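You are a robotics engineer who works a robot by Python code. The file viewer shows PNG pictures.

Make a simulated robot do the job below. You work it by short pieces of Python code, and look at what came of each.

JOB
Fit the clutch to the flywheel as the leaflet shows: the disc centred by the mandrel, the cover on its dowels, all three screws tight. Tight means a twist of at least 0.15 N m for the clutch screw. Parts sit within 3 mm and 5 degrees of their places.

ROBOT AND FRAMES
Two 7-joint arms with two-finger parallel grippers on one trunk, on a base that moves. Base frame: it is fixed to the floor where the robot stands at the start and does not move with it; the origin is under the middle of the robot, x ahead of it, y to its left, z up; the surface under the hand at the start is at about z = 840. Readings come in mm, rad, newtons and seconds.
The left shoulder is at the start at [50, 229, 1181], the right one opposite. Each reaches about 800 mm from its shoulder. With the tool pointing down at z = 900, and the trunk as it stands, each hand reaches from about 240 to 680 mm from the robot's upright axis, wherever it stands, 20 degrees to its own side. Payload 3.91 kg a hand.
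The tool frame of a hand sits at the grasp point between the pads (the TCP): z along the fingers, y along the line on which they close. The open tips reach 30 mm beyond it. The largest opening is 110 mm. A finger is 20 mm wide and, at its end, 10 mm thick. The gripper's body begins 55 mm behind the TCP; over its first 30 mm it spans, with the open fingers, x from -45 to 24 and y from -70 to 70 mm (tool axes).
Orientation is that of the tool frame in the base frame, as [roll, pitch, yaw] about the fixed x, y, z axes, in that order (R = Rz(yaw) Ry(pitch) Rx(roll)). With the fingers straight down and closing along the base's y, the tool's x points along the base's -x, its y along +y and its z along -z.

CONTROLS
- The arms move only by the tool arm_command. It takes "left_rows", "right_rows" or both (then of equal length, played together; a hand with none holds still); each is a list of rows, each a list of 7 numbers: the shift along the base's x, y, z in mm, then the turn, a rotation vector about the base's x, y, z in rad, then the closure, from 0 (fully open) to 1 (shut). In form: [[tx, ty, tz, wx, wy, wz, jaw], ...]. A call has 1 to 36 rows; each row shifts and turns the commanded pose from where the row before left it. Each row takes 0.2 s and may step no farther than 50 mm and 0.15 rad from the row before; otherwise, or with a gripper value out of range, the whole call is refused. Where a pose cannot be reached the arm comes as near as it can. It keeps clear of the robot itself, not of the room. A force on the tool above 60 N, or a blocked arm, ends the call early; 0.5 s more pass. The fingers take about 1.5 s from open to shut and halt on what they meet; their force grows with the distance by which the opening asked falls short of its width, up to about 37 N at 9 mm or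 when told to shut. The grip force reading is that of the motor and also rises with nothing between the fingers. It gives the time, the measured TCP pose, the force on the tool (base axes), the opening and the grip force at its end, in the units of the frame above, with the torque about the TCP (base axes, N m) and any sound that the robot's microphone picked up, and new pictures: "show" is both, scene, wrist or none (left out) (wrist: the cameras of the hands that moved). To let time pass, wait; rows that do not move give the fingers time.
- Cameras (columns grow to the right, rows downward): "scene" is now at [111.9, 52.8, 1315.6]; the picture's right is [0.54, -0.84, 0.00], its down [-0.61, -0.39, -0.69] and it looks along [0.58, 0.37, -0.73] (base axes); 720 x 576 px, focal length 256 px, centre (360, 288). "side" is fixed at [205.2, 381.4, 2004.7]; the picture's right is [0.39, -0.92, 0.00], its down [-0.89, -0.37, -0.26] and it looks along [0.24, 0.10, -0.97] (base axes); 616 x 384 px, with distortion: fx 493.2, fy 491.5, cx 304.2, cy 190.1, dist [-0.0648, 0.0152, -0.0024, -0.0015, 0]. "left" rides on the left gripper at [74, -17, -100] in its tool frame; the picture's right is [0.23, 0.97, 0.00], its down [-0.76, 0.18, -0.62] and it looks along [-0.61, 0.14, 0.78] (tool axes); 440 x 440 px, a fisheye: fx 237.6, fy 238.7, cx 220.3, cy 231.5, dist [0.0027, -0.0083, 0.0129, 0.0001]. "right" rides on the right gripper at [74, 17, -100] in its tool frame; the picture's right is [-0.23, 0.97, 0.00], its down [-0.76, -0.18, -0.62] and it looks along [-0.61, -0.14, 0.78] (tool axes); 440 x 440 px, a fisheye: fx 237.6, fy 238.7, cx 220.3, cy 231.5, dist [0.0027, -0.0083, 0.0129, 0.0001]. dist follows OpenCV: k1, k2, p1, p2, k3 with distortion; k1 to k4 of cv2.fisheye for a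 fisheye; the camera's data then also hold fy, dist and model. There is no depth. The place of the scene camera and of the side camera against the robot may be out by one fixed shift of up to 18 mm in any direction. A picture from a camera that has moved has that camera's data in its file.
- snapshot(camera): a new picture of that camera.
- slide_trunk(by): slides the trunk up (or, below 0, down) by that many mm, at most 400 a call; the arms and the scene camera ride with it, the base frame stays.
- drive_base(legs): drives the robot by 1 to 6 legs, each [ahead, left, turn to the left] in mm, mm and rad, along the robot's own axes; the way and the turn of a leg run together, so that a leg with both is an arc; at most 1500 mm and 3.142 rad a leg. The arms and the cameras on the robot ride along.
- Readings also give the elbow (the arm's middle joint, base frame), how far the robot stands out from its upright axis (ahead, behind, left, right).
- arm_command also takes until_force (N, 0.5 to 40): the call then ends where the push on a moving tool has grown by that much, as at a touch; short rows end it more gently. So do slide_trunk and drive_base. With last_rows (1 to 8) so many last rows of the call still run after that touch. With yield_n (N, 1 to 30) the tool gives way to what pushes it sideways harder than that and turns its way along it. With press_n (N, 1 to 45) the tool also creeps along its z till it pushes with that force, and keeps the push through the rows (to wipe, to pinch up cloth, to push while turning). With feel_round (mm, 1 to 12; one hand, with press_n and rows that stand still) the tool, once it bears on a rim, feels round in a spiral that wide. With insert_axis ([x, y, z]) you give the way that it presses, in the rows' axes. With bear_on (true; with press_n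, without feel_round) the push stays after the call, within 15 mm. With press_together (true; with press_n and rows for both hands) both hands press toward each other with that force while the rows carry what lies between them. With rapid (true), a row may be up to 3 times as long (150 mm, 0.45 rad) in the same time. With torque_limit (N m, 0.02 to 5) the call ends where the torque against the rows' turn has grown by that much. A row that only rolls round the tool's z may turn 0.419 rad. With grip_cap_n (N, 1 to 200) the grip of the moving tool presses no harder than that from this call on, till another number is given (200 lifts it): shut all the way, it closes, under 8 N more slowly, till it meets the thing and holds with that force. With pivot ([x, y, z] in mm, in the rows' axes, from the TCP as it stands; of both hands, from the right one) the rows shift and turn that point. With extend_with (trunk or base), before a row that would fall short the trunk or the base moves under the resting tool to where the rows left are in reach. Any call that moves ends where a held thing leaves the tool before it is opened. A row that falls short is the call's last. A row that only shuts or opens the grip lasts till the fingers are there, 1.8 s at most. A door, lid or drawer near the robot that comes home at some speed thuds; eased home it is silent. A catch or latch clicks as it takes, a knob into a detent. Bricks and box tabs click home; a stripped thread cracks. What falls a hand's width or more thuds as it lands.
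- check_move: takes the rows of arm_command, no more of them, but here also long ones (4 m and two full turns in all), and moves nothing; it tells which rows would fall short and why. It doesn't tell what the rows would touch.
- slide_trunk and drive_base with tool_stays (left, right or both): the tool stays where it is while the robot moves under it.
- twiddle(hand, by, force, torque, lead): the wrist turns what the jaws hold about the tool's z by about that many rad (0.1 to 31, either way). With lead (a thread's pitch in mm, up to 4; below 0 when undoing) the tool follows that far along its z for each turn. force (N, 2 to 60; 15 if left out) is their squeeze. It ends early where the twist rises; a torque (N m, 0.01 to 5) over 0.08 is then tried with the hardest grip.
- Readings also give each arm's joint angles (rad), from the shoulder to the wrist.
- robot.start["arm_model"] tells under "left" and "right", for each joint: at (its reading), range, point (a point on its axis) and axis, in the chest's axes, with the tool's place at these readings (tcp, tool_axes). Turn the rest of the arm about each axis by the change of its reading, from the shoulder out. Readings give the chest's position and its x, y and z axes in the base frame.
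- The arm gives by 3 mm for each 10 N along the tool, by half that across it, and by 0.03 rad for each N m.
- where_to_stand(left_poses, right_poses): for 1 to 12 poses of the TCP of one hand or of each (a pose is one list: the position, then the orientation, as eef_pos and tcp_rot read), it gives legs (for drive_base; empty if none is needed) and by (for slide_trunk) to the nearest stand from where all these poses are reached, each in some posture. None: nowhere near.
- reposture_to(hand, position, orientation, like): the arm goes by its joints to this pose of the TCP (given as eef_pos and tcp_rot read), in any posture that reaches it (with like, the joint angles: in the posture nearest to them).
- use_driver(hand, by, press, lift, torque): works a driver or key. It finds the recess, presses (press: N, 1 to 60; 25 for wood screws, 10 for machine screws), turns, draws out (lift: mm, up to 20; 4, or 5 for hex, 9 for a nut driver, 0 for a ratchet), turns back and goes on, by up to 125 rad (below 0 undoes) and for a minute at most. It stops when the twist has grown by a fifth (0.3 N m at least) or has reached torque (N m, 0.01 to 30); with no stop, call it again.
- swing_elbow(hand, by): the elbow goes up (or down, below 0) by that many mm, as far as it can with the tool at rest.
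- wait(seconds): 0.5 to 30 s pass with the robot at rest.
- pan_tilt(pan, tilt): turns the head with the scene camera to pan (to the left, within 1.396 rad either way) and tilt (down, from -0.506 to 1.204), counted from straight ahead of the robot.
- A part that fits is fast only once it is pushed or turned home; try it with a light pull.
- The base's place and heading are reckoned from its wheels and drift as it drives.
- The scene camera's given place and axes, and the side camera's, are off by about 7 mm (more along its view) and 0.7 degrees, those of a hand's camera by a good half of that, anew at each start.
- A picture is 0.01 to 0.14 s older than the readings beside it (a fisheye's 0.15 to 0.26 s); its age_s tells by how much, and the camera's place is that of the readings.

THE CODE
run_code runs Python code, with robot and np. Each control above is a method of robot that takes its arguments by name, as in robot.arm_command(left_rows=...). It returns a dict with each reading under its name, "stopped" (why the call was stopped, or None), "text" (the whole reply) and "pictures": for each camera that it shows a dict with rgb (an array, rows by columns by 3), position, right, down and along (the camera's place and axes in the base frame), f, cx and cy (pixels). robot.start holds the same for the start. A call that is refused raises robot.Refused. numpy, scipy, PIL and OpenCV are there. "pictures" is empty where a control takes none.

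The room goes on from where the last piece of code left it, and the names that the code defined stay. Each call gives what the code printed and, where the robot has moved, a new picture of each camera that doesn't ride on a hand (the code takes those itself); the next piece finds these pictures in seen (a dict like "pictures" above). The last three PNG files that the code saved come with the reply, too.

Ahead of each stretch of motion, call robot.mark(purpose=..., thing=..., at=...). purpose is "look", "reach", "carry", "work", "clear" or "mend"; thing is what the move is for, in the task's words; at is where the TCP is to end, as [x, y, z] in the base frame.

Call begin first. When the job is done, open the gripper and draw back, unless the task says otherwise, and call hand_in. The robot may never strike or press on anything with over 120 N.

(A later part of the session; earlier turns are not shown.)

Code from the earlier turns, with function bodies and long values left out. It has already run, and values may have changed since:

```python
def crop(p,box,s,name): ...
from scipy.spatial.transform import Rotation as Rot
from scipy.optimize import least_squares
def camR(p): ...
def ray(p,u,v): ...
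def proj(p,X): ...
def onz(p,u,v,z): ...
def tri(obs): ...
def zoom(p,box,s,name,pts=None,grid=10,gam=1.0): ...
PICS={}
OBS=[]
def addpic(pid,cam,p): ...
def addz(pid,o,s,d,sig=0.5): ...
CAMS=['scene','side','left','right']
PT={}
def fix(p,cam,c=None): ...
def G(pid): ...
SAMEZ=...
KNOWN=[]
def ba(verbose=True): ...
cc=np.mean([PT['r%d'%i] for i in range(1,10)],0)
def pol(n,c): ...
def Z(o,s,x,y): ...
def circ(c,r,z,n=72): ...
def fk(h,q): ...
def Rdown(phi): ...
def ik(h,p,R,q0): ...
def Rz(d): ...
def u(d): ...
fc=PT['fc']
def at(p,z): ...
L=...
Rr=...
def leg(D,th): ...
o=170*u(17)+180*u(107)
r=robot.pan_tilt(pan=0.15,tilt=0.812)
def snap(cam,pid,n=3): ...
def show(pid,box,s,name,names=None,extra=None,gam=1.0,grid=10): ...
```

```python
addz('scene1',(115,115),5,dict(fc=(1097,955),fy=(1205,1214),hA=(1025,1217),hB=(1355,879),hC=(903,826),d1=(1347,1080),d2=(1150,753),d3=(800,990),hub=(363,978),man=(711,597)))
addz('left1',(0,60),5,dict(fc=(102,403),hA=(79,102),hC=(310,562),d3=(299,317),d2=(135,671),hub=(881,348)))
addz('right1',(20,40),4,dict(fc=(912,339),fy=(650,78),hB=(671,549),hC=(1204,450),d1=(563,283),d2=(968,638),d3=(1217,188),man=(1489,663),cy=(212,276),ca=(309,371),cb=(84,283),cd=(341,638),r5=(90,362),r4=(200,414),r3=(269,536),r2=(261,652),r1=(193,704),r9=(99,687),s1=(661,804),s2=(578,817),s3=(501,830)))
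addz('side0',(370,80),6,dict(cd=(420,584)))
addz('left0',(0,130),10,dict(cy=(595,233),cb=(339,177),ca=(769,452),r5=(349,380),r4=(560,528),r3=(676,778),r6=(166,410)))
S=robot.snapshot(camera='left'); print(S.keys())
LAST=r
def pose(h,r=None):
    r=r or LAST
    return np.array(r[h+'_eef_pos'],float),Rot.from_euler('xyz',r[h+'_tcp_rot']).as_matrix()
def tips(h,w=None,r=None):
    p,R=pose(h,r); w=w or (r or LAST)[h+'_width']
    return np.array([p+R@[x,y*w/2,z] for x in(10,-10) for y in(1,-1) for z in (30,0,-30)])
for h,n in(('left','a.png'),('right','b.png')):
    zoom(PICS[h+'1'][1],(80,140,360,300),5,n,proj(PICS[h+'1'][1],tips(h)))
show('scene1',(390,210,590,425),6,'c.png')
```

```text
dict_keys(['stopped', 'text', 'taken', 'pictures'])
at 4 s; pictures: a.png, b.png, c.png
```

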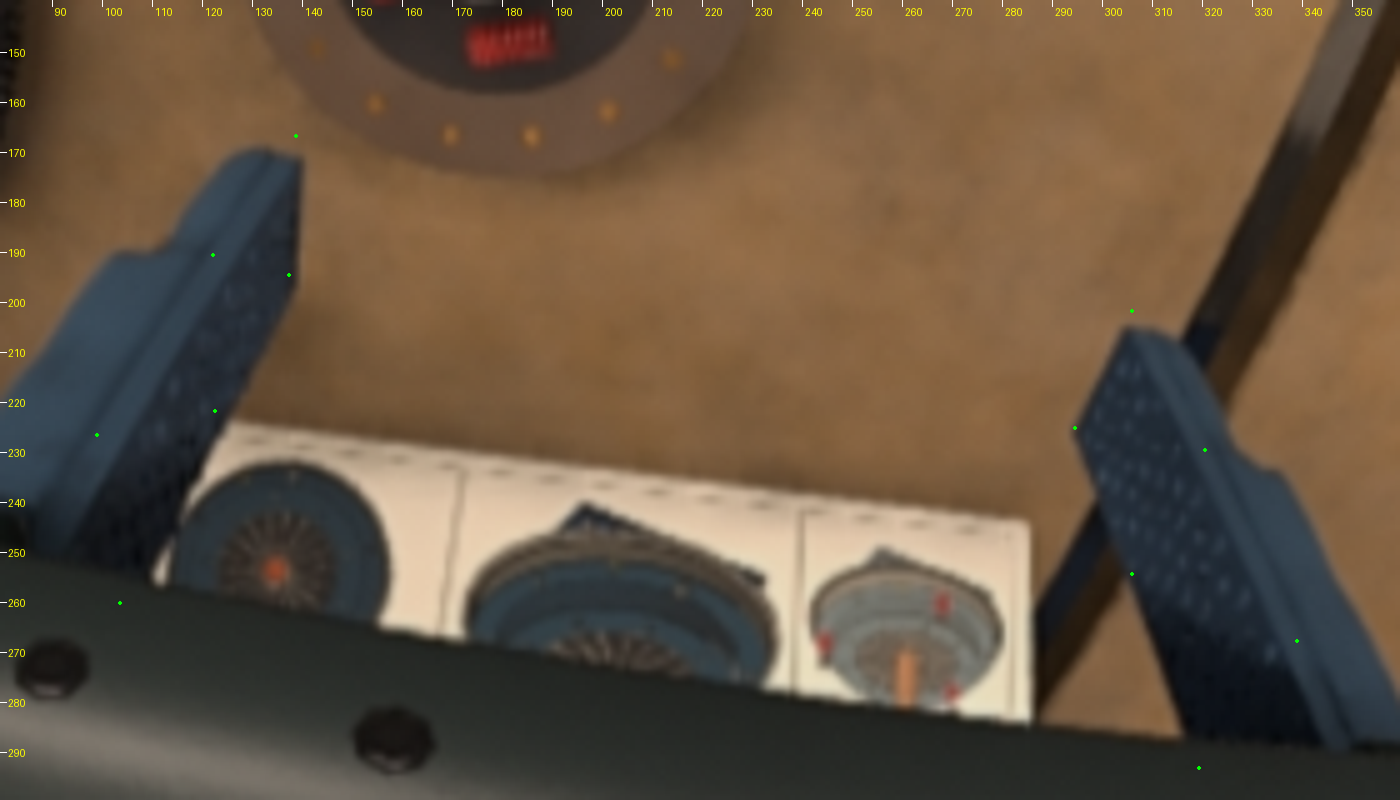

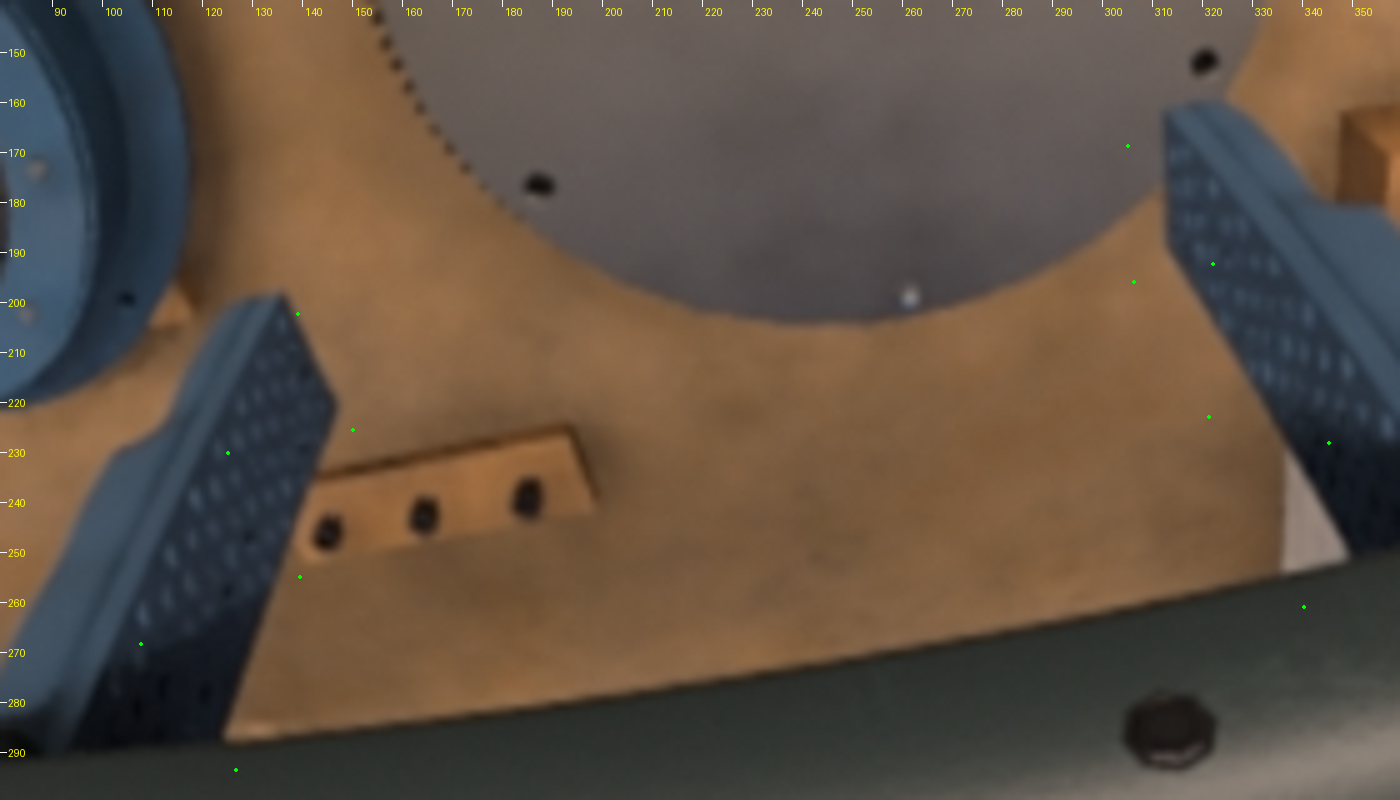

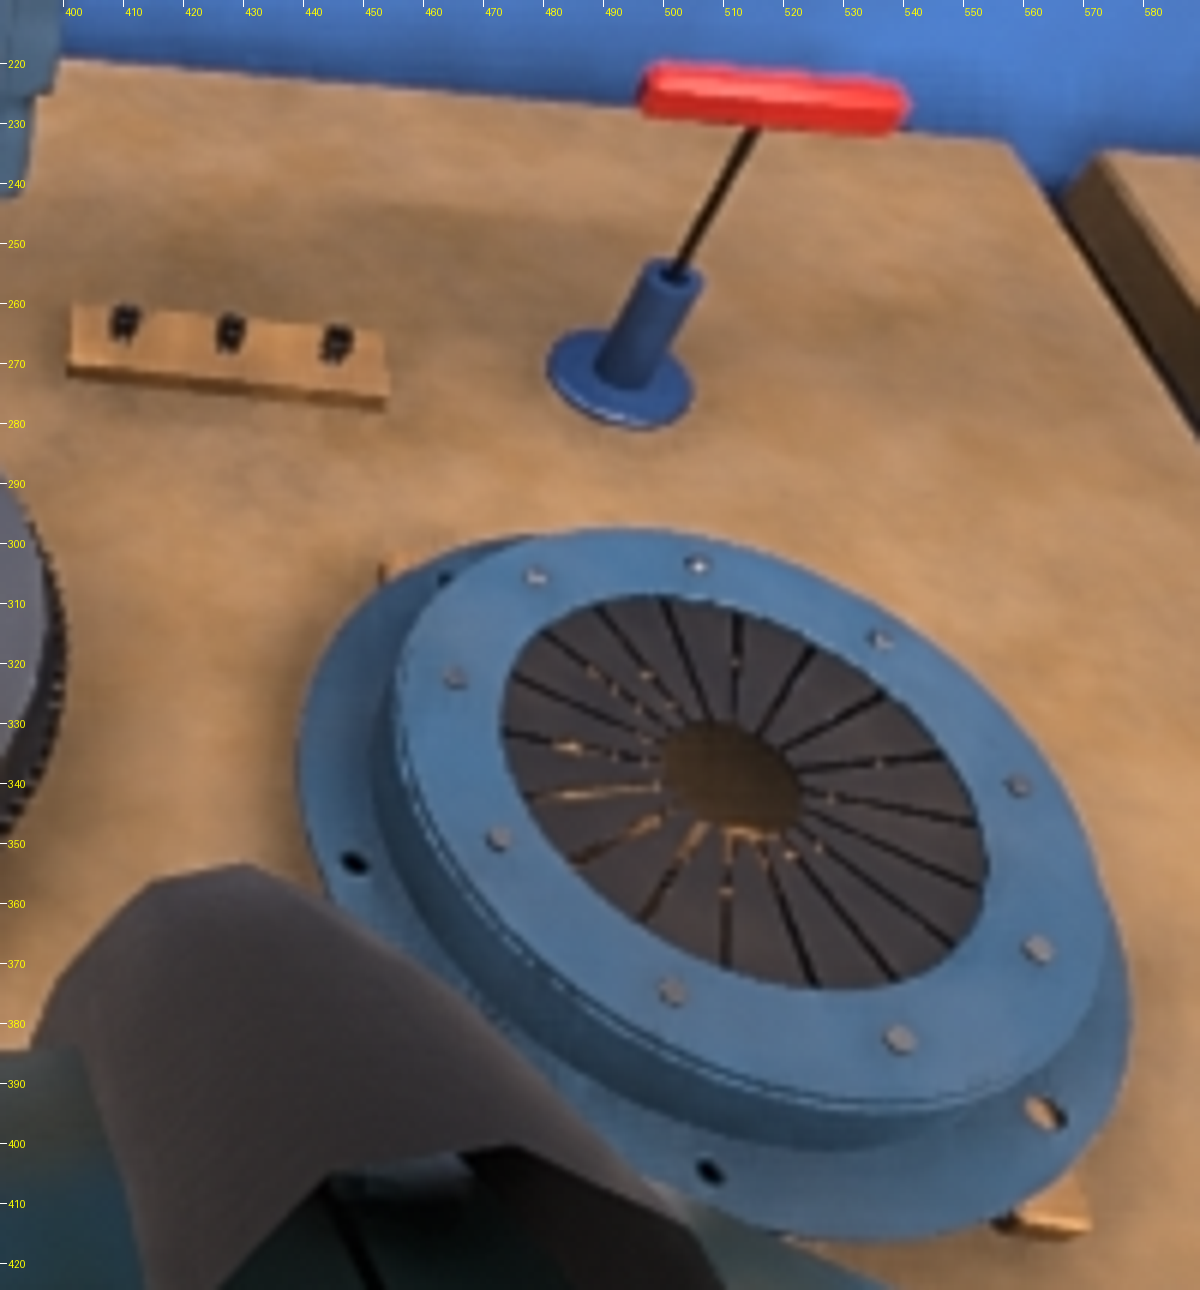

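```python
addz('scene1',(390,210),6,dict(ca=(354,863),cb=(709,1172),ce=(1046,1112),cd=(446,579),r1=(698,565),r2=(536,576),r3=(455,678),r4=(498,838),r5=(673,991),r6=(900,1038),r7=(1038,947),r8=(1019,785),r9=(881,638),s1=(125,316),s2=(231,324),s3=(339,335),hold=(673,273)))
print(PICS['side1'][1]['position'])
STAND={k:(0 if k.endswith('0') or k.startswith('side') else 1) for k in PICS}; CUR=1
TOOL={k:pose(PICS[k][0],robot.start if k.endswith('0') else LAST) for k in PICS if PICS[k][0] in('left','right')}
def toolcam(h):
    p=PICS[h+'0'][1]; t,R=TOOL[h+'0']; q=dict(p); q['position']=R.T@(p['position']-t)
    for k in('right','down','along'): q[k]=R.T@p[k]
    return q
for k in TOOL:
    p=PICS[k][1]; t,R=TOOL[k]; print(k,R.T@(p['position']-t),np.round(R.T@p['along'],4).tolist(),np.round(R.T@p['right'],4).tolist())
```

```text
[ 205.2  381.3 2004.7]
left0 [  71.86  -17.48 -101.31] [-0.608, 0.1407, 0.7814] [0.2257, 0.9742, 0.0002]
right0 [  74.11   17.42 -101.09] [-0.6078, -0.1418, 0.7813] [-0.228, 0.9736, -0.0007]
left1 [  73.5   -18.84 -100.78] [-0.6057, 0.1421, 0.7829] [0.2272, 0.9739, -0.001]
right1 [  75.44   16.53 -101.65] [-0.6058, -0.1418, 0.7828] [-0.2252, 0.9743, 0.0023]
at 4 s; pictures: none, as the robot has not moved
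```

```python
NOM={}
for h,sg in(('left',1),('right',-1)):
    q=dict(PICS[h+'0'][1]); q.pop('rgb'); q['position']=np.array([74,-17.3*sg,-101.])
    al=np.array([-0.6075,0.1418*sg,0.7816]); al/=np.linalg.norm(al); rt=np.cross(al,[0,0,1.]); rt/=np.linalg.norm(rt)
    q['along']=al; q['right']=rt; q['down']=np.cross(al,rt); NOM[h]=q
def xf(p,t,R):
    q=dict(p); q['position']=t+R@p['position']
    for k in('right','down','along'): q[k]=R@p[k]
    return q
PAR={}  # all fitted parameters
def par(k,n): return PAR.get(k,np.zeros(n))
def TC(h,par=par): return fix(NOM[h],h,par('c_'+h,6))
def G(pid,par=par):
    cam,p=PICS[pid]
    q=xf(TC(cam,par),*TOOL[pid]) if cam in NOM else fix(p,cam,par('c_'+cam,6))
    if cam!='side': q=fix(q,cam,par('n_'+pid,6))
    if STAND[pid]!=CUR:
        s=par('s_%d'%STAND[pid],3); q=xf(q,np.array([s[0],s[1],0]),Rot.from_rotvec([0,0,s[2]]).as_matrix())
    return q
def snap(cam,pid,n=3):
    ps=[robot.snapshot(camera=cam)['pictures'][cam] for i in range(n)]
    p=dict(ps[-1]); p['rgb']=np.mean([q['rgb'] for q in ps],0).round().astype(np.uint8)
    addpic(pid,cam,p); STAND[pid]=0 if cam=='side' else CUR
    if cam in NOM: TOOL[pid]=pose(cam)
    return p
FT={'left':[Z((80,140),5,*a) for a in[(303,159),(297,286),(1127,326),(1073,430)]]+[(89.9,273.5),(158.3,287.5),(317.6,306.2),(362,308)],
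    'right':[Z((80,140),5,*a) for a in[(283,293),(338,405),(1163,111),(1167,247)]]+[(73,312),(123.6,310.6),(313.3,286),(386.3,267.8)]}
def ftpts(t): 
    xw,zt,sx,sz,y1,y2=t
    return [[xw,-55,zt],[-xw,-55,zt],[xw,55,zt],[-xw,55,zt],[sx,-y2,sz],[sx,-y1,sz],[sx,y1,sz],[sx,y2,sz]]
PAR['ft']=np.array([10,30,20,-65,22,46.])
SAMEZ[2].append('cd')
EXTRA=[]
def ba(verbose=True):
    names=sorted({o[1] for o in OBS}); names=[n for n in names if sum(o[1]==n for o in OBS)>1]
    obs=[o for o in OBS if o[1] in names]
    for n in names:
        if n not in PT: PT[n]=tri([(G(o[0]),o[2],o[3]) for o in obs if o[1]==n])[0]
        PAR['p_'+n]=PT[n]
    pids=sorted({o[0] for o in obs}); by={pid:[o for o in obs if o[0]==pid] for pid in pids}
    keys=[('c_'+c,6) for c in CAMS]+[('ft',6)]+[('s_%d'%s,3) for s in sorted({STAND[p] for p in pids}-{CUR})]+[('n_'+p,6) for p in pids if PICS[p][0]!='side']+[('p_'+n,3) for n in names]
    idx={}; i=0
    for k,n in keys: idx[k]=slice(i,i+n); i+=n
    blocks=[]
    def B(ks,f): blocks.append((np.concatenate([np.arange(idx[k].start,idx[k].stop) for k in dict.fromkeys(ks) if k in idx]),f))
    for pid in pids:
        oo=by[pid]
        B(['c_'+PICS[pid][0],'n_'+pid,'s_%d'%STAND[pid]]+['p_'+o[1] for o in oo],lambda g,pid=pid,oo=oo:((proj(G(pid,g),[g('p_'+o[1],3) for o in oo])-[o[2:4] for o in oo])/np.array([[o[4]] for o in oo])).ravel())
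    for h in NOM: B(['c_'+h,'ft'],lambda g,h=h:((proj(TC(h,g),ftpts(g('ft',6)))-FT[h])/0.6).ravel())
    B(['ft'],lambda g:(g('ft',6)[:2]-[10,30])/0.5)
    for k,n in keys:
        if k[0]=='c': sg=np.repeat((3,0.005) if k[2:] in NOM else (10,0.009),3)
        elif k[0]=='n': sg=np.repeat((0.4,0.0012) if PICS[k[2:]][0] in NOM else (1,0.002),3)
        elif k[0]=='s': sg=np.array([10,10,0.02])
        else: continue
        B([k],lambda g,k=k,n=n,sg=sg:g(k,n)/sg)
    for gp in SAMEZ:
        ks=['p_'+n for n in gp if n in names]
        if len(ks)>1: B(ks,lambda g,ks=ks:(lambda z:(z-z.mean())/0.2)(np.array([g(k,3)[2] for k in ks])))
    for n,a,v,s in KNOWN: B(['p_'+n],lambda g,n=n,a=a,v=v,s=s:np.array([(g('p_'+n,3)[a]-v)/s]))
    for ks,f in EXTRA: B(ks,f)
    def getter(x): return lambda k,n: x[idx[k]]
    def res(x): g=getter(x); return np.concatenate([f(g) for _,f in blocks])
    def jac(x):
        Js=[]
        for ii,f in blocks:
            r0=f(getter(x)); J=np.zeros((len(r0),len(x)))
            for j in ii:
                y=x.copy(); y[j]+=1e-5; J[:,j]=(f(getter(y))-r0)/1e-5
            Js.append(J)
        return np.vstack(Js)
    s=least_squares(res,np.concatenate([par(k,n) for k,n in keys]),jac=jac,x_scale='jac',loss='soft_l1',f_scale=2,max_nfev=25)
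    sd=np.sqrt(np.diag(np.linalg.inv(s.jac.T@s.jac)))
    for k,n in keys:
        PAR[k]=s.x[idx[k]].copy()
        if k[0]=='c': print(k,PAR[k][:3],np.degrees(PAR[k][3:]))
        if k[0]=='s': print(k,PAR[k][:2],np.degrees(PAR[k][2]))
    print('ft',PAR['ft'],'rms',np.sqrt(np.mean(s.fun**2)))
    for n in names:
        PT[n]=PAR['p_'+n]
        if verbose is True or (verbose and n in verbose): print(n,PT[n],sd[idx['p_'+n]],[float(np.round(np.linalg.norm(proj(G(o[0]),PT[n])[0]-o[2:4]),1)) for o in obs if o[1]==n])
ba()
for h in NOM: print((proj(TC(h),ftpts(PAR['ft']))-FT[h]).ravel())
```

```text
c_scene [-2.59 18.29  1.07] [-1.15  0.58 -0.  ]
c_side [ 4.09  2.37 13.79] [-0.5  -0.02 -0.13]
c_left [-1.72 -1.01 -2.54] [ 0.23 -0.05  0.32]
c_right [-3.27  0.93  8.06] [-0.32  0.34  0.04]
s_0 [-0.49  3.43] -0.3625952219455564
ft [  9.31  29.89  22.75 -62.92  24.71  45.02] rms 0.42160910122388906
ca [504.42 211.59 856.63] [1.14 1.06 1.43] [0.1, 0.2, 0.3, 0.4, 0.2, 0.2]
cb [451.42 102.44 856.64] [1.14 1.23 1.43] [0.1, 0.2, 0.1, 0.2, 0.2, 0.2]
cd [632.94 203.79 856.66] [1.61 1.3  1.44] [0.5, 0.3, 0.7]
ce [509.38  16.03 856.64] [1.43 1.51 1.44] [0.1, 0.3, 0.1]
cy [459.48 171.96 856.66] [1.1  1.12 1.43] [0.3, 0.4, 0.2, 0.3, 0.1]
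d1 [465.46 333.86 910.61] [0.91 0.82 1.26] [0.3, 0.3, 0.1, 0.3, 0.1]
d2 [589.53 477.   910.65] [1.27 0.81 1.27] [0.2, 0.2, 0.1, 0.4, 0.2, 0.4]
d3 [415.15 535.8  910.64] [0.84 0.74 1.26] [0.3, 0.1, 0.1, 0.1, 0.1]
fc [481.83 445.18 903.06] [0.94 0.73 1.23] [0.3, 0.4, 0.1, 0.4, 0.3, 0.3, 0.1]
fy [400.18 358.97 903.  ] [0.83 0.78 1.23] [0.1, 0.3, 0.1, 0.2, 0.1, 0.4]
hA [373.8  413.33 903.04] [0.83 0.82 1.23] [0.2, 0.2, 0.0, 0.2, 0.2, 0.2]
hB [563.27 367.34 903.06] [1.16 0.84 1.23] [0.0, 0.2, 0.1, 0.2, 0.2, 0.2]
hC [508.23 554.53 903.04] [1.07 0.82 1.23] [0.6, 0.1, 0.5, 0.1, 0.1]
hold [795.71 153.6  898.09] [2.73 1.6  2.55] [0.2, 0.4, 0.2]
hub [359.02 720.84 881.48] [1.04 0.98 1.73] [0.2, 0.2, 0.2, 0.1, 0.1]
man [550.72 673.72 958.85] [1.47 1.54 1.79] [0.2, 0.1, 0.2, 0.2, 0.1]
r1 [646.14 132.05 891.14] [1.51 1.34 1.32] [0.3, 0.1, 0.3, 0.3, 0.4]
r2 [616.37 181.55 891.16] [1.4  1.2  1.31] [0.2, 0.3, 0.6, 0.8, 0.2]
r3 [561.63 200.18 891.19] [1.18 1.1  1.31] [0.3, 0.2, 0.3, 0.5, 0.6, 0.1]
r4 [507.8  178.68 891.15] [1.06 1.09 1.31] [0.2, 0.5, 0.2, 0.2, 0.3, 0.2]
r5 [480.12 127.64 891.15] [1.06 1.17 1.31] [0.1, 0.2, 0.2, 0.1, 0.3, 0.1]
r6 [491.81  70.63 891.16] [1.19 1.31 1.32] [0.1, 0.1, 0.1, 0.2]
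r7 [537.17  34.3  891.16] [1.33 1.45 1.32] [0.1, 0.2, 0.4, 0.2]
r8 [594.72  36.3  891.16] [1.47 1.5  1.32] [0.1, 0.1, 0.1, 0.1]
r9 [637.85  74.54 891.15] [1.51 1.47 1.32] [0.2, 0.2, 0.1, 0.1, 0.0]
s1 [721.21 354.47 859.68] [1.95 1.13 1.92] [0.2, 0.2, 0.3, 0.4]
s2 [733.61 311.43 859.68] [2.   1.19 1.92] [0.2, 0.2, 0.2, 0.4]
s3 [745.92 268.62 859.68] [2.04 1.27 1.92] [0.1, 0.2, 0.4, 0.3]
[ 0.16 -0.    0.08 -0.09 -0.28 -0.11  0.19  0.4  -0.03 -0.07 -0.13  0.12  0.04  0.04 -0.03 -0.17]
[ 0.15 -0.28  0.21  0.32  0.11 -0.07  0.06 -0.17 -0.26  0.13  0.14  0.04 -0.06 -0.18 -0.16  0.11]
at 4 s; pictures: none, as the robot has not moved
```

```python
for a in [(868,224),(1006,319),(910,443),(780,357)]:
    d=onz(G('left1'),*Z((0,60),5,*a),862)-PT['hub']; print(np.hypot(*d[:2]),np.degrees(np.arctan2(d[1],d[0])))
cc=np.mean([PT['r%d'%i] for i in range(1,10)],0); fc=PT['fc']; print(cc)
print([pol(n,cc) for n in ['cy','ca','cb','ce','cd']]); print([pol(n,fc) for n in ['fy','hA','hB','hC','d1','d2','d3']])
def ikw(h,p,R,q0):
    C=np.array(LAST['chest axes']).T; return ik(h,C.T@(np.array(p)-LAST['chest position']),C.T@R,np.array(q0,float))
qL,e=ikw('left',at(PT['hub'],990),Rdown(197),[0.7,1.2,-0.7,2,1.4,-1.7,0.6]); print(qL,e)
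for f in (250,265,280):
    q=[.8,1.2,-1.0,2,-1.7,1.4,2.5]
    for p,ff in [(at(cc+118*u(f),1000),f),(at(cc+105*u(f),890),f),(at(cc+105*u(f+10),1070),f+10),(at(fc+105*u(f+75),1070),f+75),(at(fc+105*u(f+75),940),f+75)]:
        q,e=ikw('right',p,Rdown(ff),q); print('R',f,q,round(e,1))
    q=[1.2,-.2,-1.3,1,1.2,-1.6,-.6]; g=f-180
    for p,ff in [(at(cc+118*u(g),1000),g),(at(cc+105*u(g),890),g),(at(cc+105*u(g+10),1070),g+10),(at(fc+105*u(g+75),1070),g+75),(at(fc+105*u(g+75),940),g+75)]:
        q,e=ikw('left',p,Rdown(ff),q); print('L',g,q,round(e,1))
```

```text
38.08849967535764 -142.6605303140792
38.05631892127301 125.10508155893581
38.817741801348525 35.154484587605594
38.61874713419013 -52.44693824075715
[563.74 115.1  891.16]
[('cy', 118.8, 151.4), ('ca', 113.3, 121.6), ('cb', 113.0, -173.6), ('ce', 113.0, -118.8), ('cd', 112.5, 52.0)]
[('fy', 118.7, -133.4), ('hA', 112.6, -163.6), ('hB', 112.7, -43.7), ('hC', 112.5, 76.4), ('d1', 112.5, -98.4), ('d2', 112.3, 16.5), ('d3', 112.5, 126.3)]
[ 0.72  1.38 -0.64  1.95  1.47 -1.71  0.5 ] 0.005307108089833196
R 250 [ 0.42  1.16 -0.23  2.23 -1.73  1.96  2.95] 10.7
R 250 [ 0.25  1.07 -0.4   2.17 -2.04  1.75  2.93] 0.0
R 250 [ 1.12  1.24 -0.77  2.13 -1.49  1.96  2.88] 0.1
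R 250 [ 1.49  0.06 -1.19  1.3  -1.76  1.91  2.09] 0.1
R 250 [ 1.28  0.1  -1.33  1.32 -1.91  1.7   2.06] 0.0
L 70 [ 1.42 -0.26 -1.28  0.96  1.26 -1.75 -1.04] 0.0
L 70 [ 1.24 -0.3  -1.41  0.87  1.16 -1.56 -1.06] 0.0
L 70 [ 1.52 -0.26 -1.19  1.05  1.32 -1.88 -0.77] 0.0
L 70 [ 1.35  0.86 -1.03  2.18  1.67 -1.96  0.4 ] 0.0
L 70 [ 1.09  0.92 -1.22  2.21  1.32 -1.71  0.32] 0.0
R 265 [ 0.98  1.34 -0.89  2.13 -1.62  1.73  2.69] 0.0
R 265 [ 0.79  1.26 -1.03  2.07 -1.87  1.49  2.71] 0.0
R 265 [ 1.18  1.21 -0.84  2.02 -1.54  1.96  2.55] 0.0
R 265 [ 1.53 -0.02 -1.21  1.13 -1.77  1.87  1.75] 0.1
R 265 [ 1.31  0.01 -1.34  1.15 -1.9   1.67  1.74] 0.0
L 85 [ 1.37 -0.18 -1.27  1.18  1.25 -1.8  -0.66] 0.0
L 85 [ 1.2  -0.21 -1.4   1.08  1.14 -1.61 -0.7 ] 0.0
L 85 [ 1.47 -0.21 -1.17  1.22  1.32 -1.93 -0.41] 0.0
L 85 [ 1.36  0.81 -1.04  2.24  1.7  -1.96  0.78] 0.0
L 85 [ 1.1   0.88 -1.25  2.26  1.31 -1.72  0.68] 0.0
R 280 [ 1.03  1.26 -0.91  2.01 -1.66  1.76  2.37] 0.0
R 280 [ 0.83  1.21 -1.04  1.96 -1.86  1.51  2.38] 0.0
R 280 [ 1.24  1.14 -0.91  1.92 -1.58  1.96  2.24] 0.0
R 280 [ 1.56 -0.13 -1.23  0.95 -1.78  1.84  1.42] 0.1
R 280 [ 1.34 -0.1  -1.35  0.98 -1.89  1.64  1.42] 0.0
L 100 [ 1.33 -0.13 -1.25  1.34  1.24 -1.85 -0.29] 0.0
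L 100 [ 1.16 -0.15 -1.4   1.24  1.11 -1.65 -0.35] 0.0
L 100 [ 1.44 -0.2  -1.16  1.34  1.34 -1.96 -0.04] 0.0
L 100 [ 1.38  0.73 -1.05  2.27  1.71 -1.96  1.15] 0.0
L 100 [ 1.12  0.8  -1.28  2.29  1.3  -1.74  1.04] 0.0
at 4 s; pictures: none, as the robot has not moved
```

```python
def fl(x): return [float(v) for v in x]
def rep(r,hs=('left','right')):
    global LAST; LAST=r
    print('t',r['time'],'stopped',r['stopped'])
    for h in hs:
        p,R=pose(h,r)
        print(h,p,'az %.2f'%(np.degrees(np.arctan2(R[1,0],R[0,0]))%360),'lean',np.degrees(R[:2,2]),'F',r[h+'_force'],'T',r[h+'_wrist_torque'],'w',r[h+'_width'],r[h+'_gripper_force'],'q',r[h+'_joint angles'])
    std=set(robot.start.keys())
    for k in r:
        if k not in std: print(k,':',r[k])
    return r
pR=at(cc+125*u(285),1020)
robot.mark(purpose='reach',thing='cover',at=fl(pR))
qR,e=ikw('right',pR,Rdown(285),[1.1,1.2,-1.0,2,-1.66,1.7,2.3])
rep(robot.reposture_to(hand='right',position=fl(pR),orientation=[np.pi,0,np.radians(285-360)],like=fl(qR)),['right'])
pL=at(PT['hub'],965)
qL,e=ikw('left',pL,Rdown(205),[0.8,1.2,-0.9,2,1.4,-1.6,0.6])
robot.mark(purpose='reach',thing='disc',at=fl(at(PT['hub'],897)))
rep(robot.reposture_to(hand='left',position=fl(pL),orientation=[np.pi,0,np.radians(205-360)],like=fl(qL)))
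print(LAST['chest position'])
snap('left','left2'); snap('right','right2')
show('left2',(60,20,360,300),4,'a.png',['hub'],extra=np.vstack([circ(PT['hub'],17,881.5,24),circ(PT['hub'],90,859)]))
show('right2',(60,20,400,300),4,'b.png',['cy','ca','cb','ce','cd']+['r%d'%i for i in range(1,10)])
```

```text
t 9.0 stopped None
right [ 596.3   -5.9 1020.4] az 284.77 lean [ 0.27 -0.22] F [-0.4, 0.8, -0.1] T [0.03, -0.03, 0.0] w 110.0 0.1 q [1.131, 1.253, -0.96, 1.963, -1.627, 1.796, 2.264]
t 11.2 stopped None
left [358.4 721.1 965.1] az 205.19 lean [ 0.17 -0.09] F [0.4, 0.7, -0.2] T [-0.01, 0.03, 0.0] w 110.0 0.0 q [0.843, 1.417, -0.86, 1.944, 1.473, -1.595, 0.639]
right [ 596.2   -5.8 1020.5] az 284.89 lean [ 0.21 -0.  ] F [-0.2, 0.0, 0.0] T [0.04, 0.02, -0.02] w 110.0 0.0 q [1.133, 1.253, -0.96, 1.963, -1.627, 1.798, 2.262]
[110.9, 220.8, 1181.3]
at 11 s; pictures: scene, side, a.png, b.png
```

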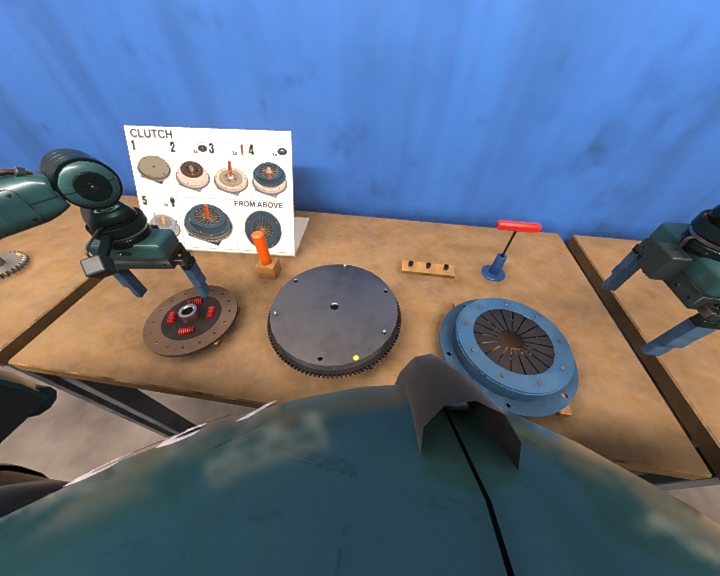

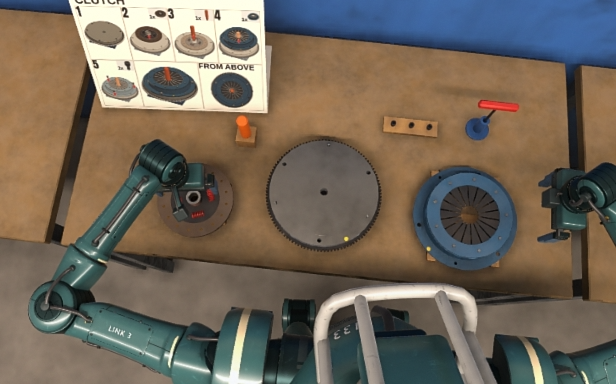

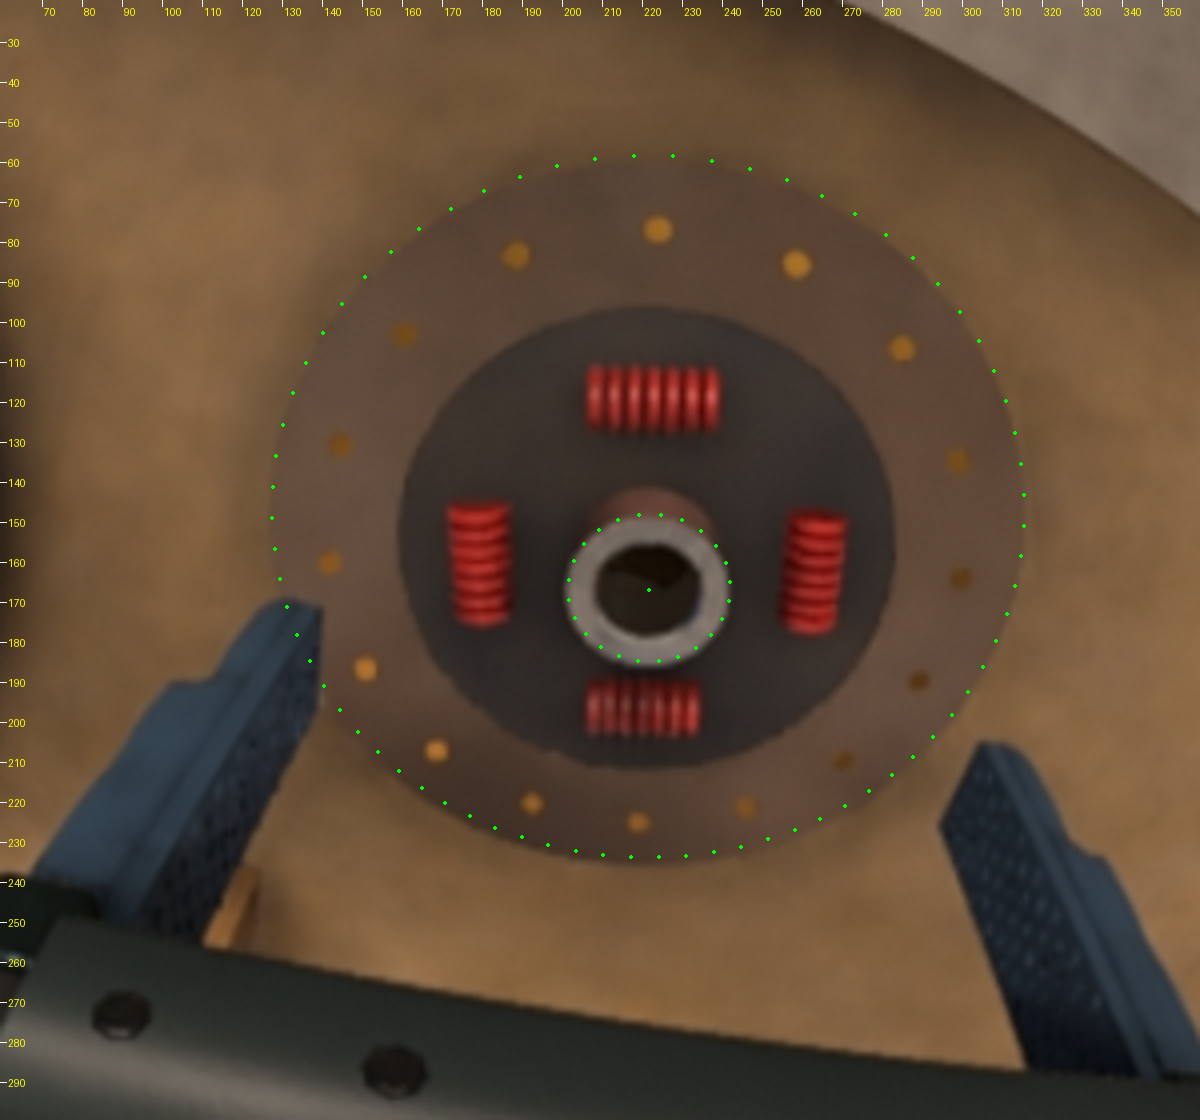

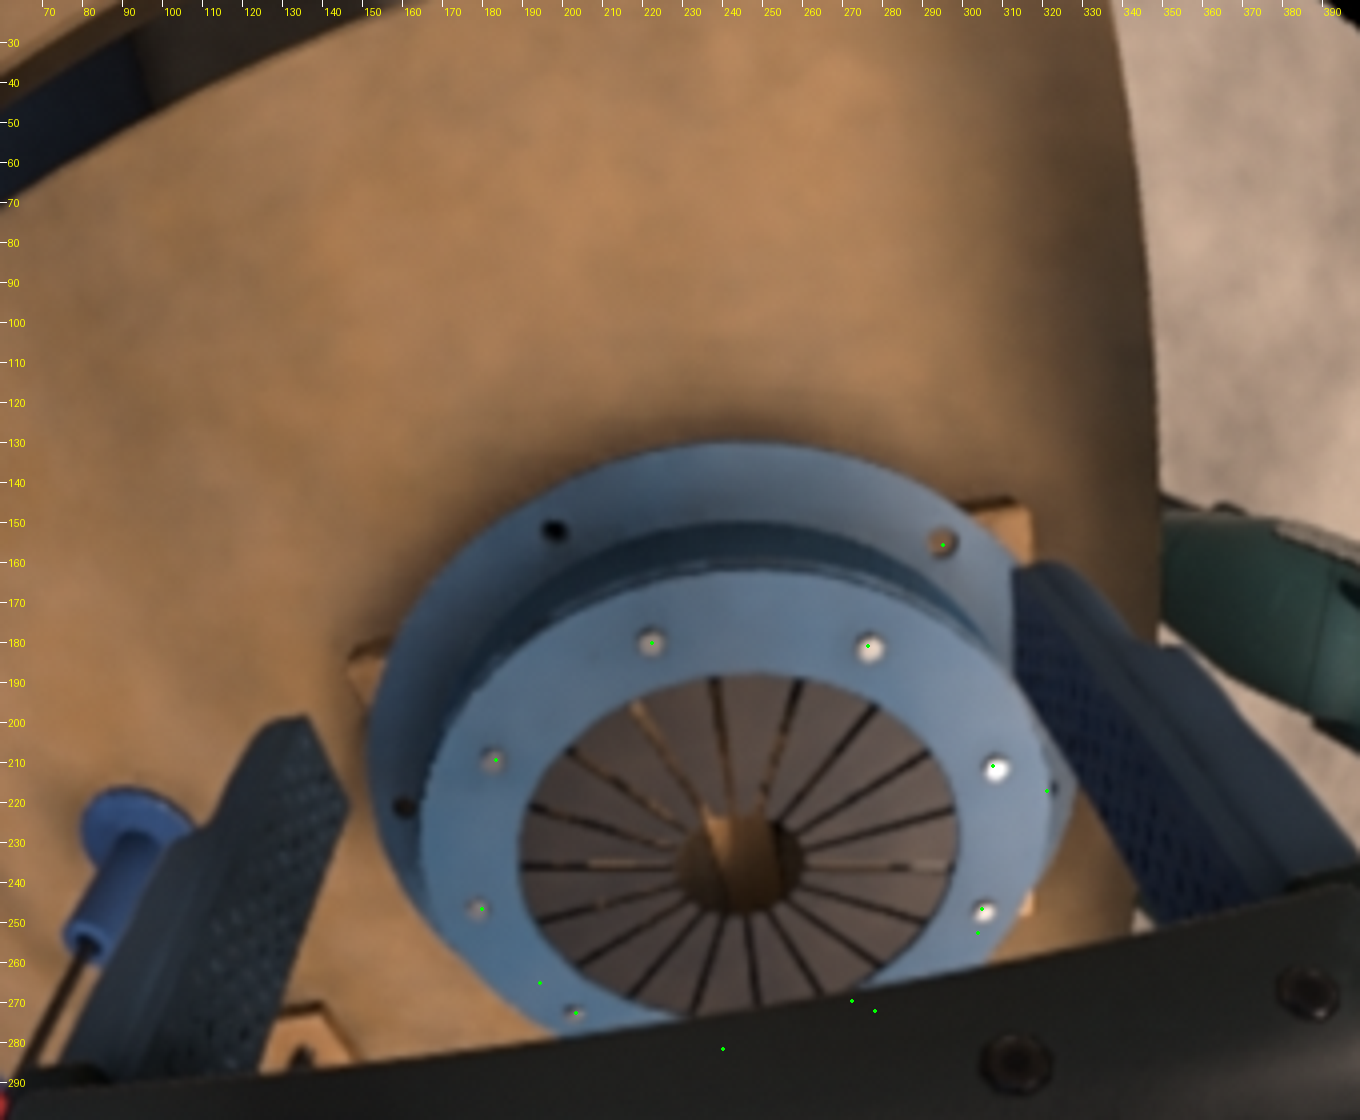

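```python
addz('left2',(60,20),4,dict(hub=(648,591),k1=(653,398),k2=(813,572),k3=(643,707),k4=(479,565)))
addz('left1',(0,60),5,dict(k1=(868,224),k2=(1006,319),k3=(910,443),k4=(780,357)))
addz('scene1',(115,115),5,dict(k1=(358,1079),k2=(283,1016),k3=(402,932),k4=(478,988)))
addz('right2',(60,20),4,dict(ce=(942,543),cf=(554,531),cg=(404,807),r8=(651,643),r7=(869,648),r6=(995,768),r5=(984,911),r9=(493,760),r1=(479,909),r2=(573,1012),hold=(88,943)))
addz('side0',(370,80),6,dict(cg=(652,564)),1.0)
SAMEZ[2]+=['cg','cf']
ba(['hub','k1','k2','k3','k4','fc','man','ce','cg','hold','r1'])
from scipy.interpolate import PchipInterpolator
def path(p0,wps,speed=200,dturn=0,nmin=2,round_=25):
    # corner-rounded polyline with ease in/out; returns points and progress
    pts=[np.array(p0,float)]+[np.array(w,float) for w in wps]; dense=[pts[0]]
    for i in range(1,len(pts)-1):
        a,b,c=pts[i-1:i+2]; la=np.linalg.norm(b-a); lc=np.linalg.norm(c-b)
        A=b+(a-b)/max(la,1e-9)*min(round_,la/2); C=b+(c-b)/max(lc,1e-9)*min(round_,lc/2)
        dense+=[(1-t)**2*A+2*t*(1-t)*b+t*t*C for t in np.linspace(0,1,12)]
    dense=np.array(dense+[pts[-1]]); s=np.r_[0,np.cumsum(np.linalg.norm(np.diff(dense,axis=0),axis=1)+1e-9)]
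    n=nmin
    while True:
        w=np.minimum(1,np.minimum(np.arange(1,n+1),np.arange(n,0,-1))/3.); w/=w.sum()
        if w.max()*s[-1]<=speed*.2 and w.max()*dturn<=0.145: break
        n+=1
    f=np.r_[0,np.cumsum(w)]
    return np.c_[[np.interp(f*s[-1],s,dense[:,k]) for k in range(3)]].T,f
def jw(w): return float(np.clip(1-w/110,0,1))
def mkrows(h,wps,R=None,w=None,speed=200,nmin=2,round_=25,turn=(0,1)):
    p0,R0=pose(h); rv=np.zeros(3) if R is None else Rot.from_matrix(R@R0.T).as_rotvec()
    X,f=path(p0,wps,speed,np.linalg.norm(rv)/(turn[1]-turn[0]),nmin,round_)
    g=np.clip((f-turn[0])/(turn[1]-turn[0]),0,1)
    return [fl(X[i+1]-X[i])+fl(rv*(g[i+1]-g[i]))+[jw(w(f[i+1]) if callable(w) else w)] for i in range(len(f)-1)]
def cmd(h,rows,**k): return rep(robot.arm_command(**{h+'_rows':rows},**k),[h])
def go(h,wps,R=None,w=None,speed=200,nmin=2,round_=25,turn=(0,1),pre=[],post=[],**k):
    return cmd(h,pre+mkrows(h,wps,R,w,speed,nmin,round_,turn)+post,**k)
def still(w,n=1): return [[0,0,0,0,0,0,jw(w)] for i in range(n)]
```

```text
c_scene [-3.16 18.38  1.18] [-1.1   0.67 -0.04]
c_side [ 2.96  4.82 13.44] [-0.35  0.05 -0.15]
c_left [-1.68 -1.25 -2.58] [ 0.14 -0.08  0.3 ]
c_right [-3.26  0.68  8.04] [-0.42  0.33  0.03]
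s_0 [-0.59  3.67] -0.38468333066435934
ft [  9.32  29.88  22.82 -62.82  24.75  45.09] rms 0.41764095745520413
ce [509.93  15.69 856.8 ] [0.7  0.67 0.97] [0.1, 0.3, 0.1, 0.2]
cg [677.18 117.89 856.81] [0.9  1.06 0.98] [0.1, 0.4]
fc [482.33 445.07 903.14] [0.65 0.6  0.9 ] [0.3, 0.4, 0.1, 0.4, 0.3, 0.2, 0.1]
hold [798.39 152.82 896.95] [1.22 0.87 1.36] [0.5, 0.4, 0.3, 0.2]
hub [359.6  720.88 881.02] [0.72 0.68 1.52] [0.2, 0.3, 0.2, 0.2, 0.1, 0.1]
k1 [328.7  698.13 864.96] [0.68 0.62 1.92] [0.1, 0.0, 0.2]
k2 [337.38 751.77 864.4 ] [0.76 0.91 2.06] [0.1, 0.2, 0.1]
k3 [390.08 743.26 864.84] [1.02 0.86 1.99] [0.2, 0.1, 0.3]
k4 [382.72 690.51 864.78] [0.91 0.63 1.84] [0.3, 0.3, 0.3]
man [551.31 673.75 958.81] [1.25 1.45 1.66] [0.2, 0.1, 0.2, 0.1, 0.0]
r1 [646.76 131.88 891.76] [0.68 0.66 0.89] [0.3, 0.2, 0.4, 0.2, 0.5, 0.2]
at 11 s; pictures: none, as the robot has not moved
```

```python
hub=PT['hub']; fc=PT['fc']
robot.mark(purpose='reach',thing='disc',at=fl(at(hub,895)))
go('left',[at(hub,915),at(hub,895)],Rdown(172),46,speed=60,turn=(0,0.75))
if LAST['stopped'] is None and np.linalg.norm(LAST['left_force'])<4:
    cmd('left',still(0))
snap('left','left3')
show('left3',(60,60,380,320),3,'a.png',['hub'],extra=np.vstack([circ(hub,17.5,881,24),circ(hub,90,859)]))
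```

```text
t 13.3 stopped None
left [359.2 720.8 894.4] az 171.94 lean [-0.22  0.07] F [-0.1, 0.1, 0.6] T [0.02, -0.04, 0.03] w 45.5 0.1 q [0.724, 1.374, -0.939, 1.897, 1.361, -1.431, 0.061]
left joints allow a turn about the tool's z of : [2.967, -2.967]
t 13.8 stopped None
left [359.5 720.7 894.4] az 171.94 lean [-0.22  0.07] F [-0.8, -0.9, -0.6] T [0.0, 0.0, 0.0] w 32.7 37.1 q [0.726, 1.372, -0.939, 1.897, 1.363, -1.431, 0.059]
left_mean force : [-0.28, -0.06, -0.13]
right_mean force : [0.18, -0.11, 0.15]
left joints allow a turn about the tool's z of : [2.967, -2.967]
at 14 s; pictures: scene, side, a.png
```

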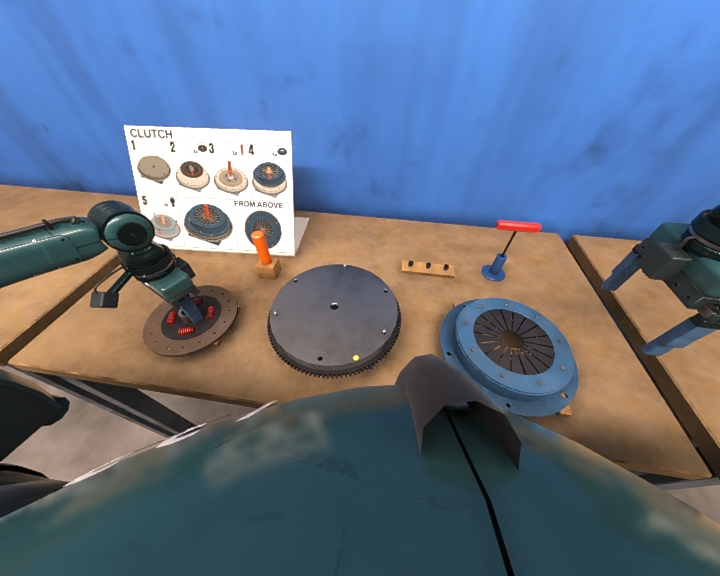

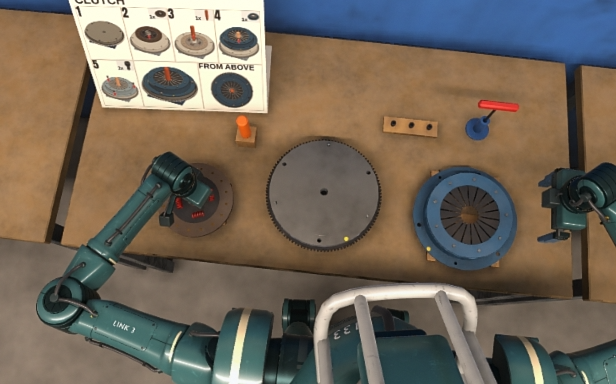

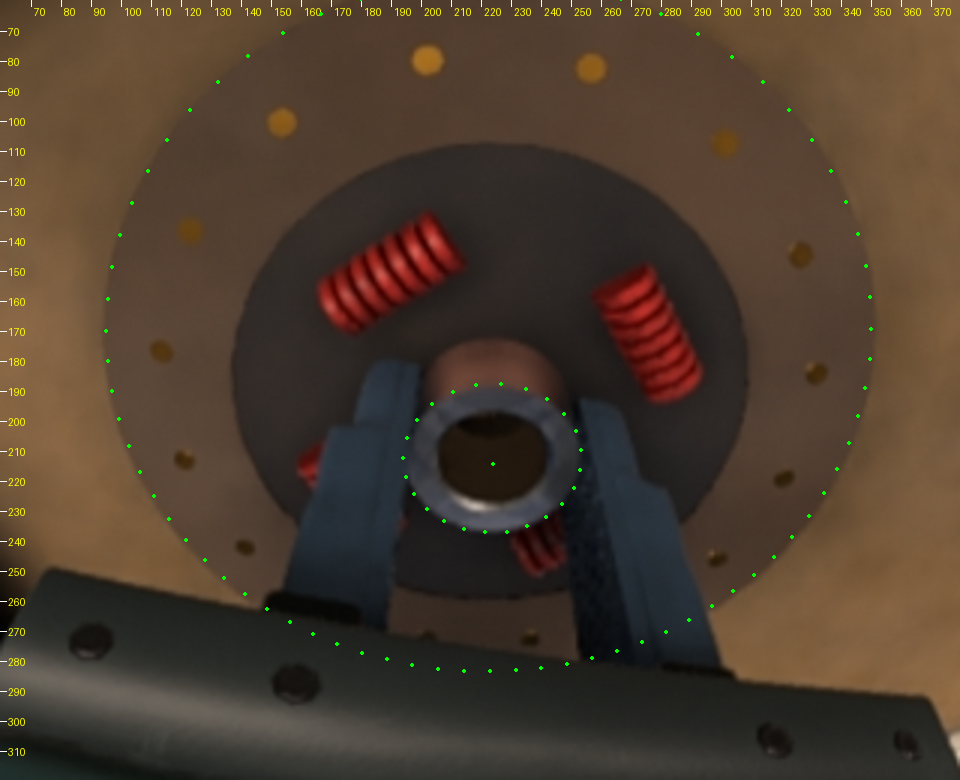

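```python
robot.mark(purpose='carry',thing='disc',at=fl(at(fc,945)))
go('left',[at(hub,985),at(fc,985),at(fc,957)],Rdown(152.5),0,speed=200,round_=45,turn=(0.15,0.95))
snap('left','left4'); snap('scene','scene4')
p,R=pose('left')
show('left4',(20,10,420,320),3,'a.png',['hA','hB','hC','d1','d2','d3','fy'],extra=np.vstack([circ(fc,17.5,p[2]-13.4,24),circ(fc,90,p[2]-35.4)]))
```

```text
t 15.1 stopped stopped in row 5 (left hand): the held thing left the tool; the commanded pose is now the measured one
left [389.5 656.3 986.9] az 166.39 lean [-0.2   0.14] F [-0.4, 0.0, 0.6] T [-0.04, 0.02, -0.02] w 0.2 19.1 q [0.925, 1.218, -0.831, 2.023, 1.433, -1.777, 0.187]
left joints allow a turn about the tool's z of : [3.142, -2.793]
stopped in row 5 (left hand) : the held thing left the tool; the commanded pose is now the measured one
at 15 s; pictures: scene, side, a.png
```

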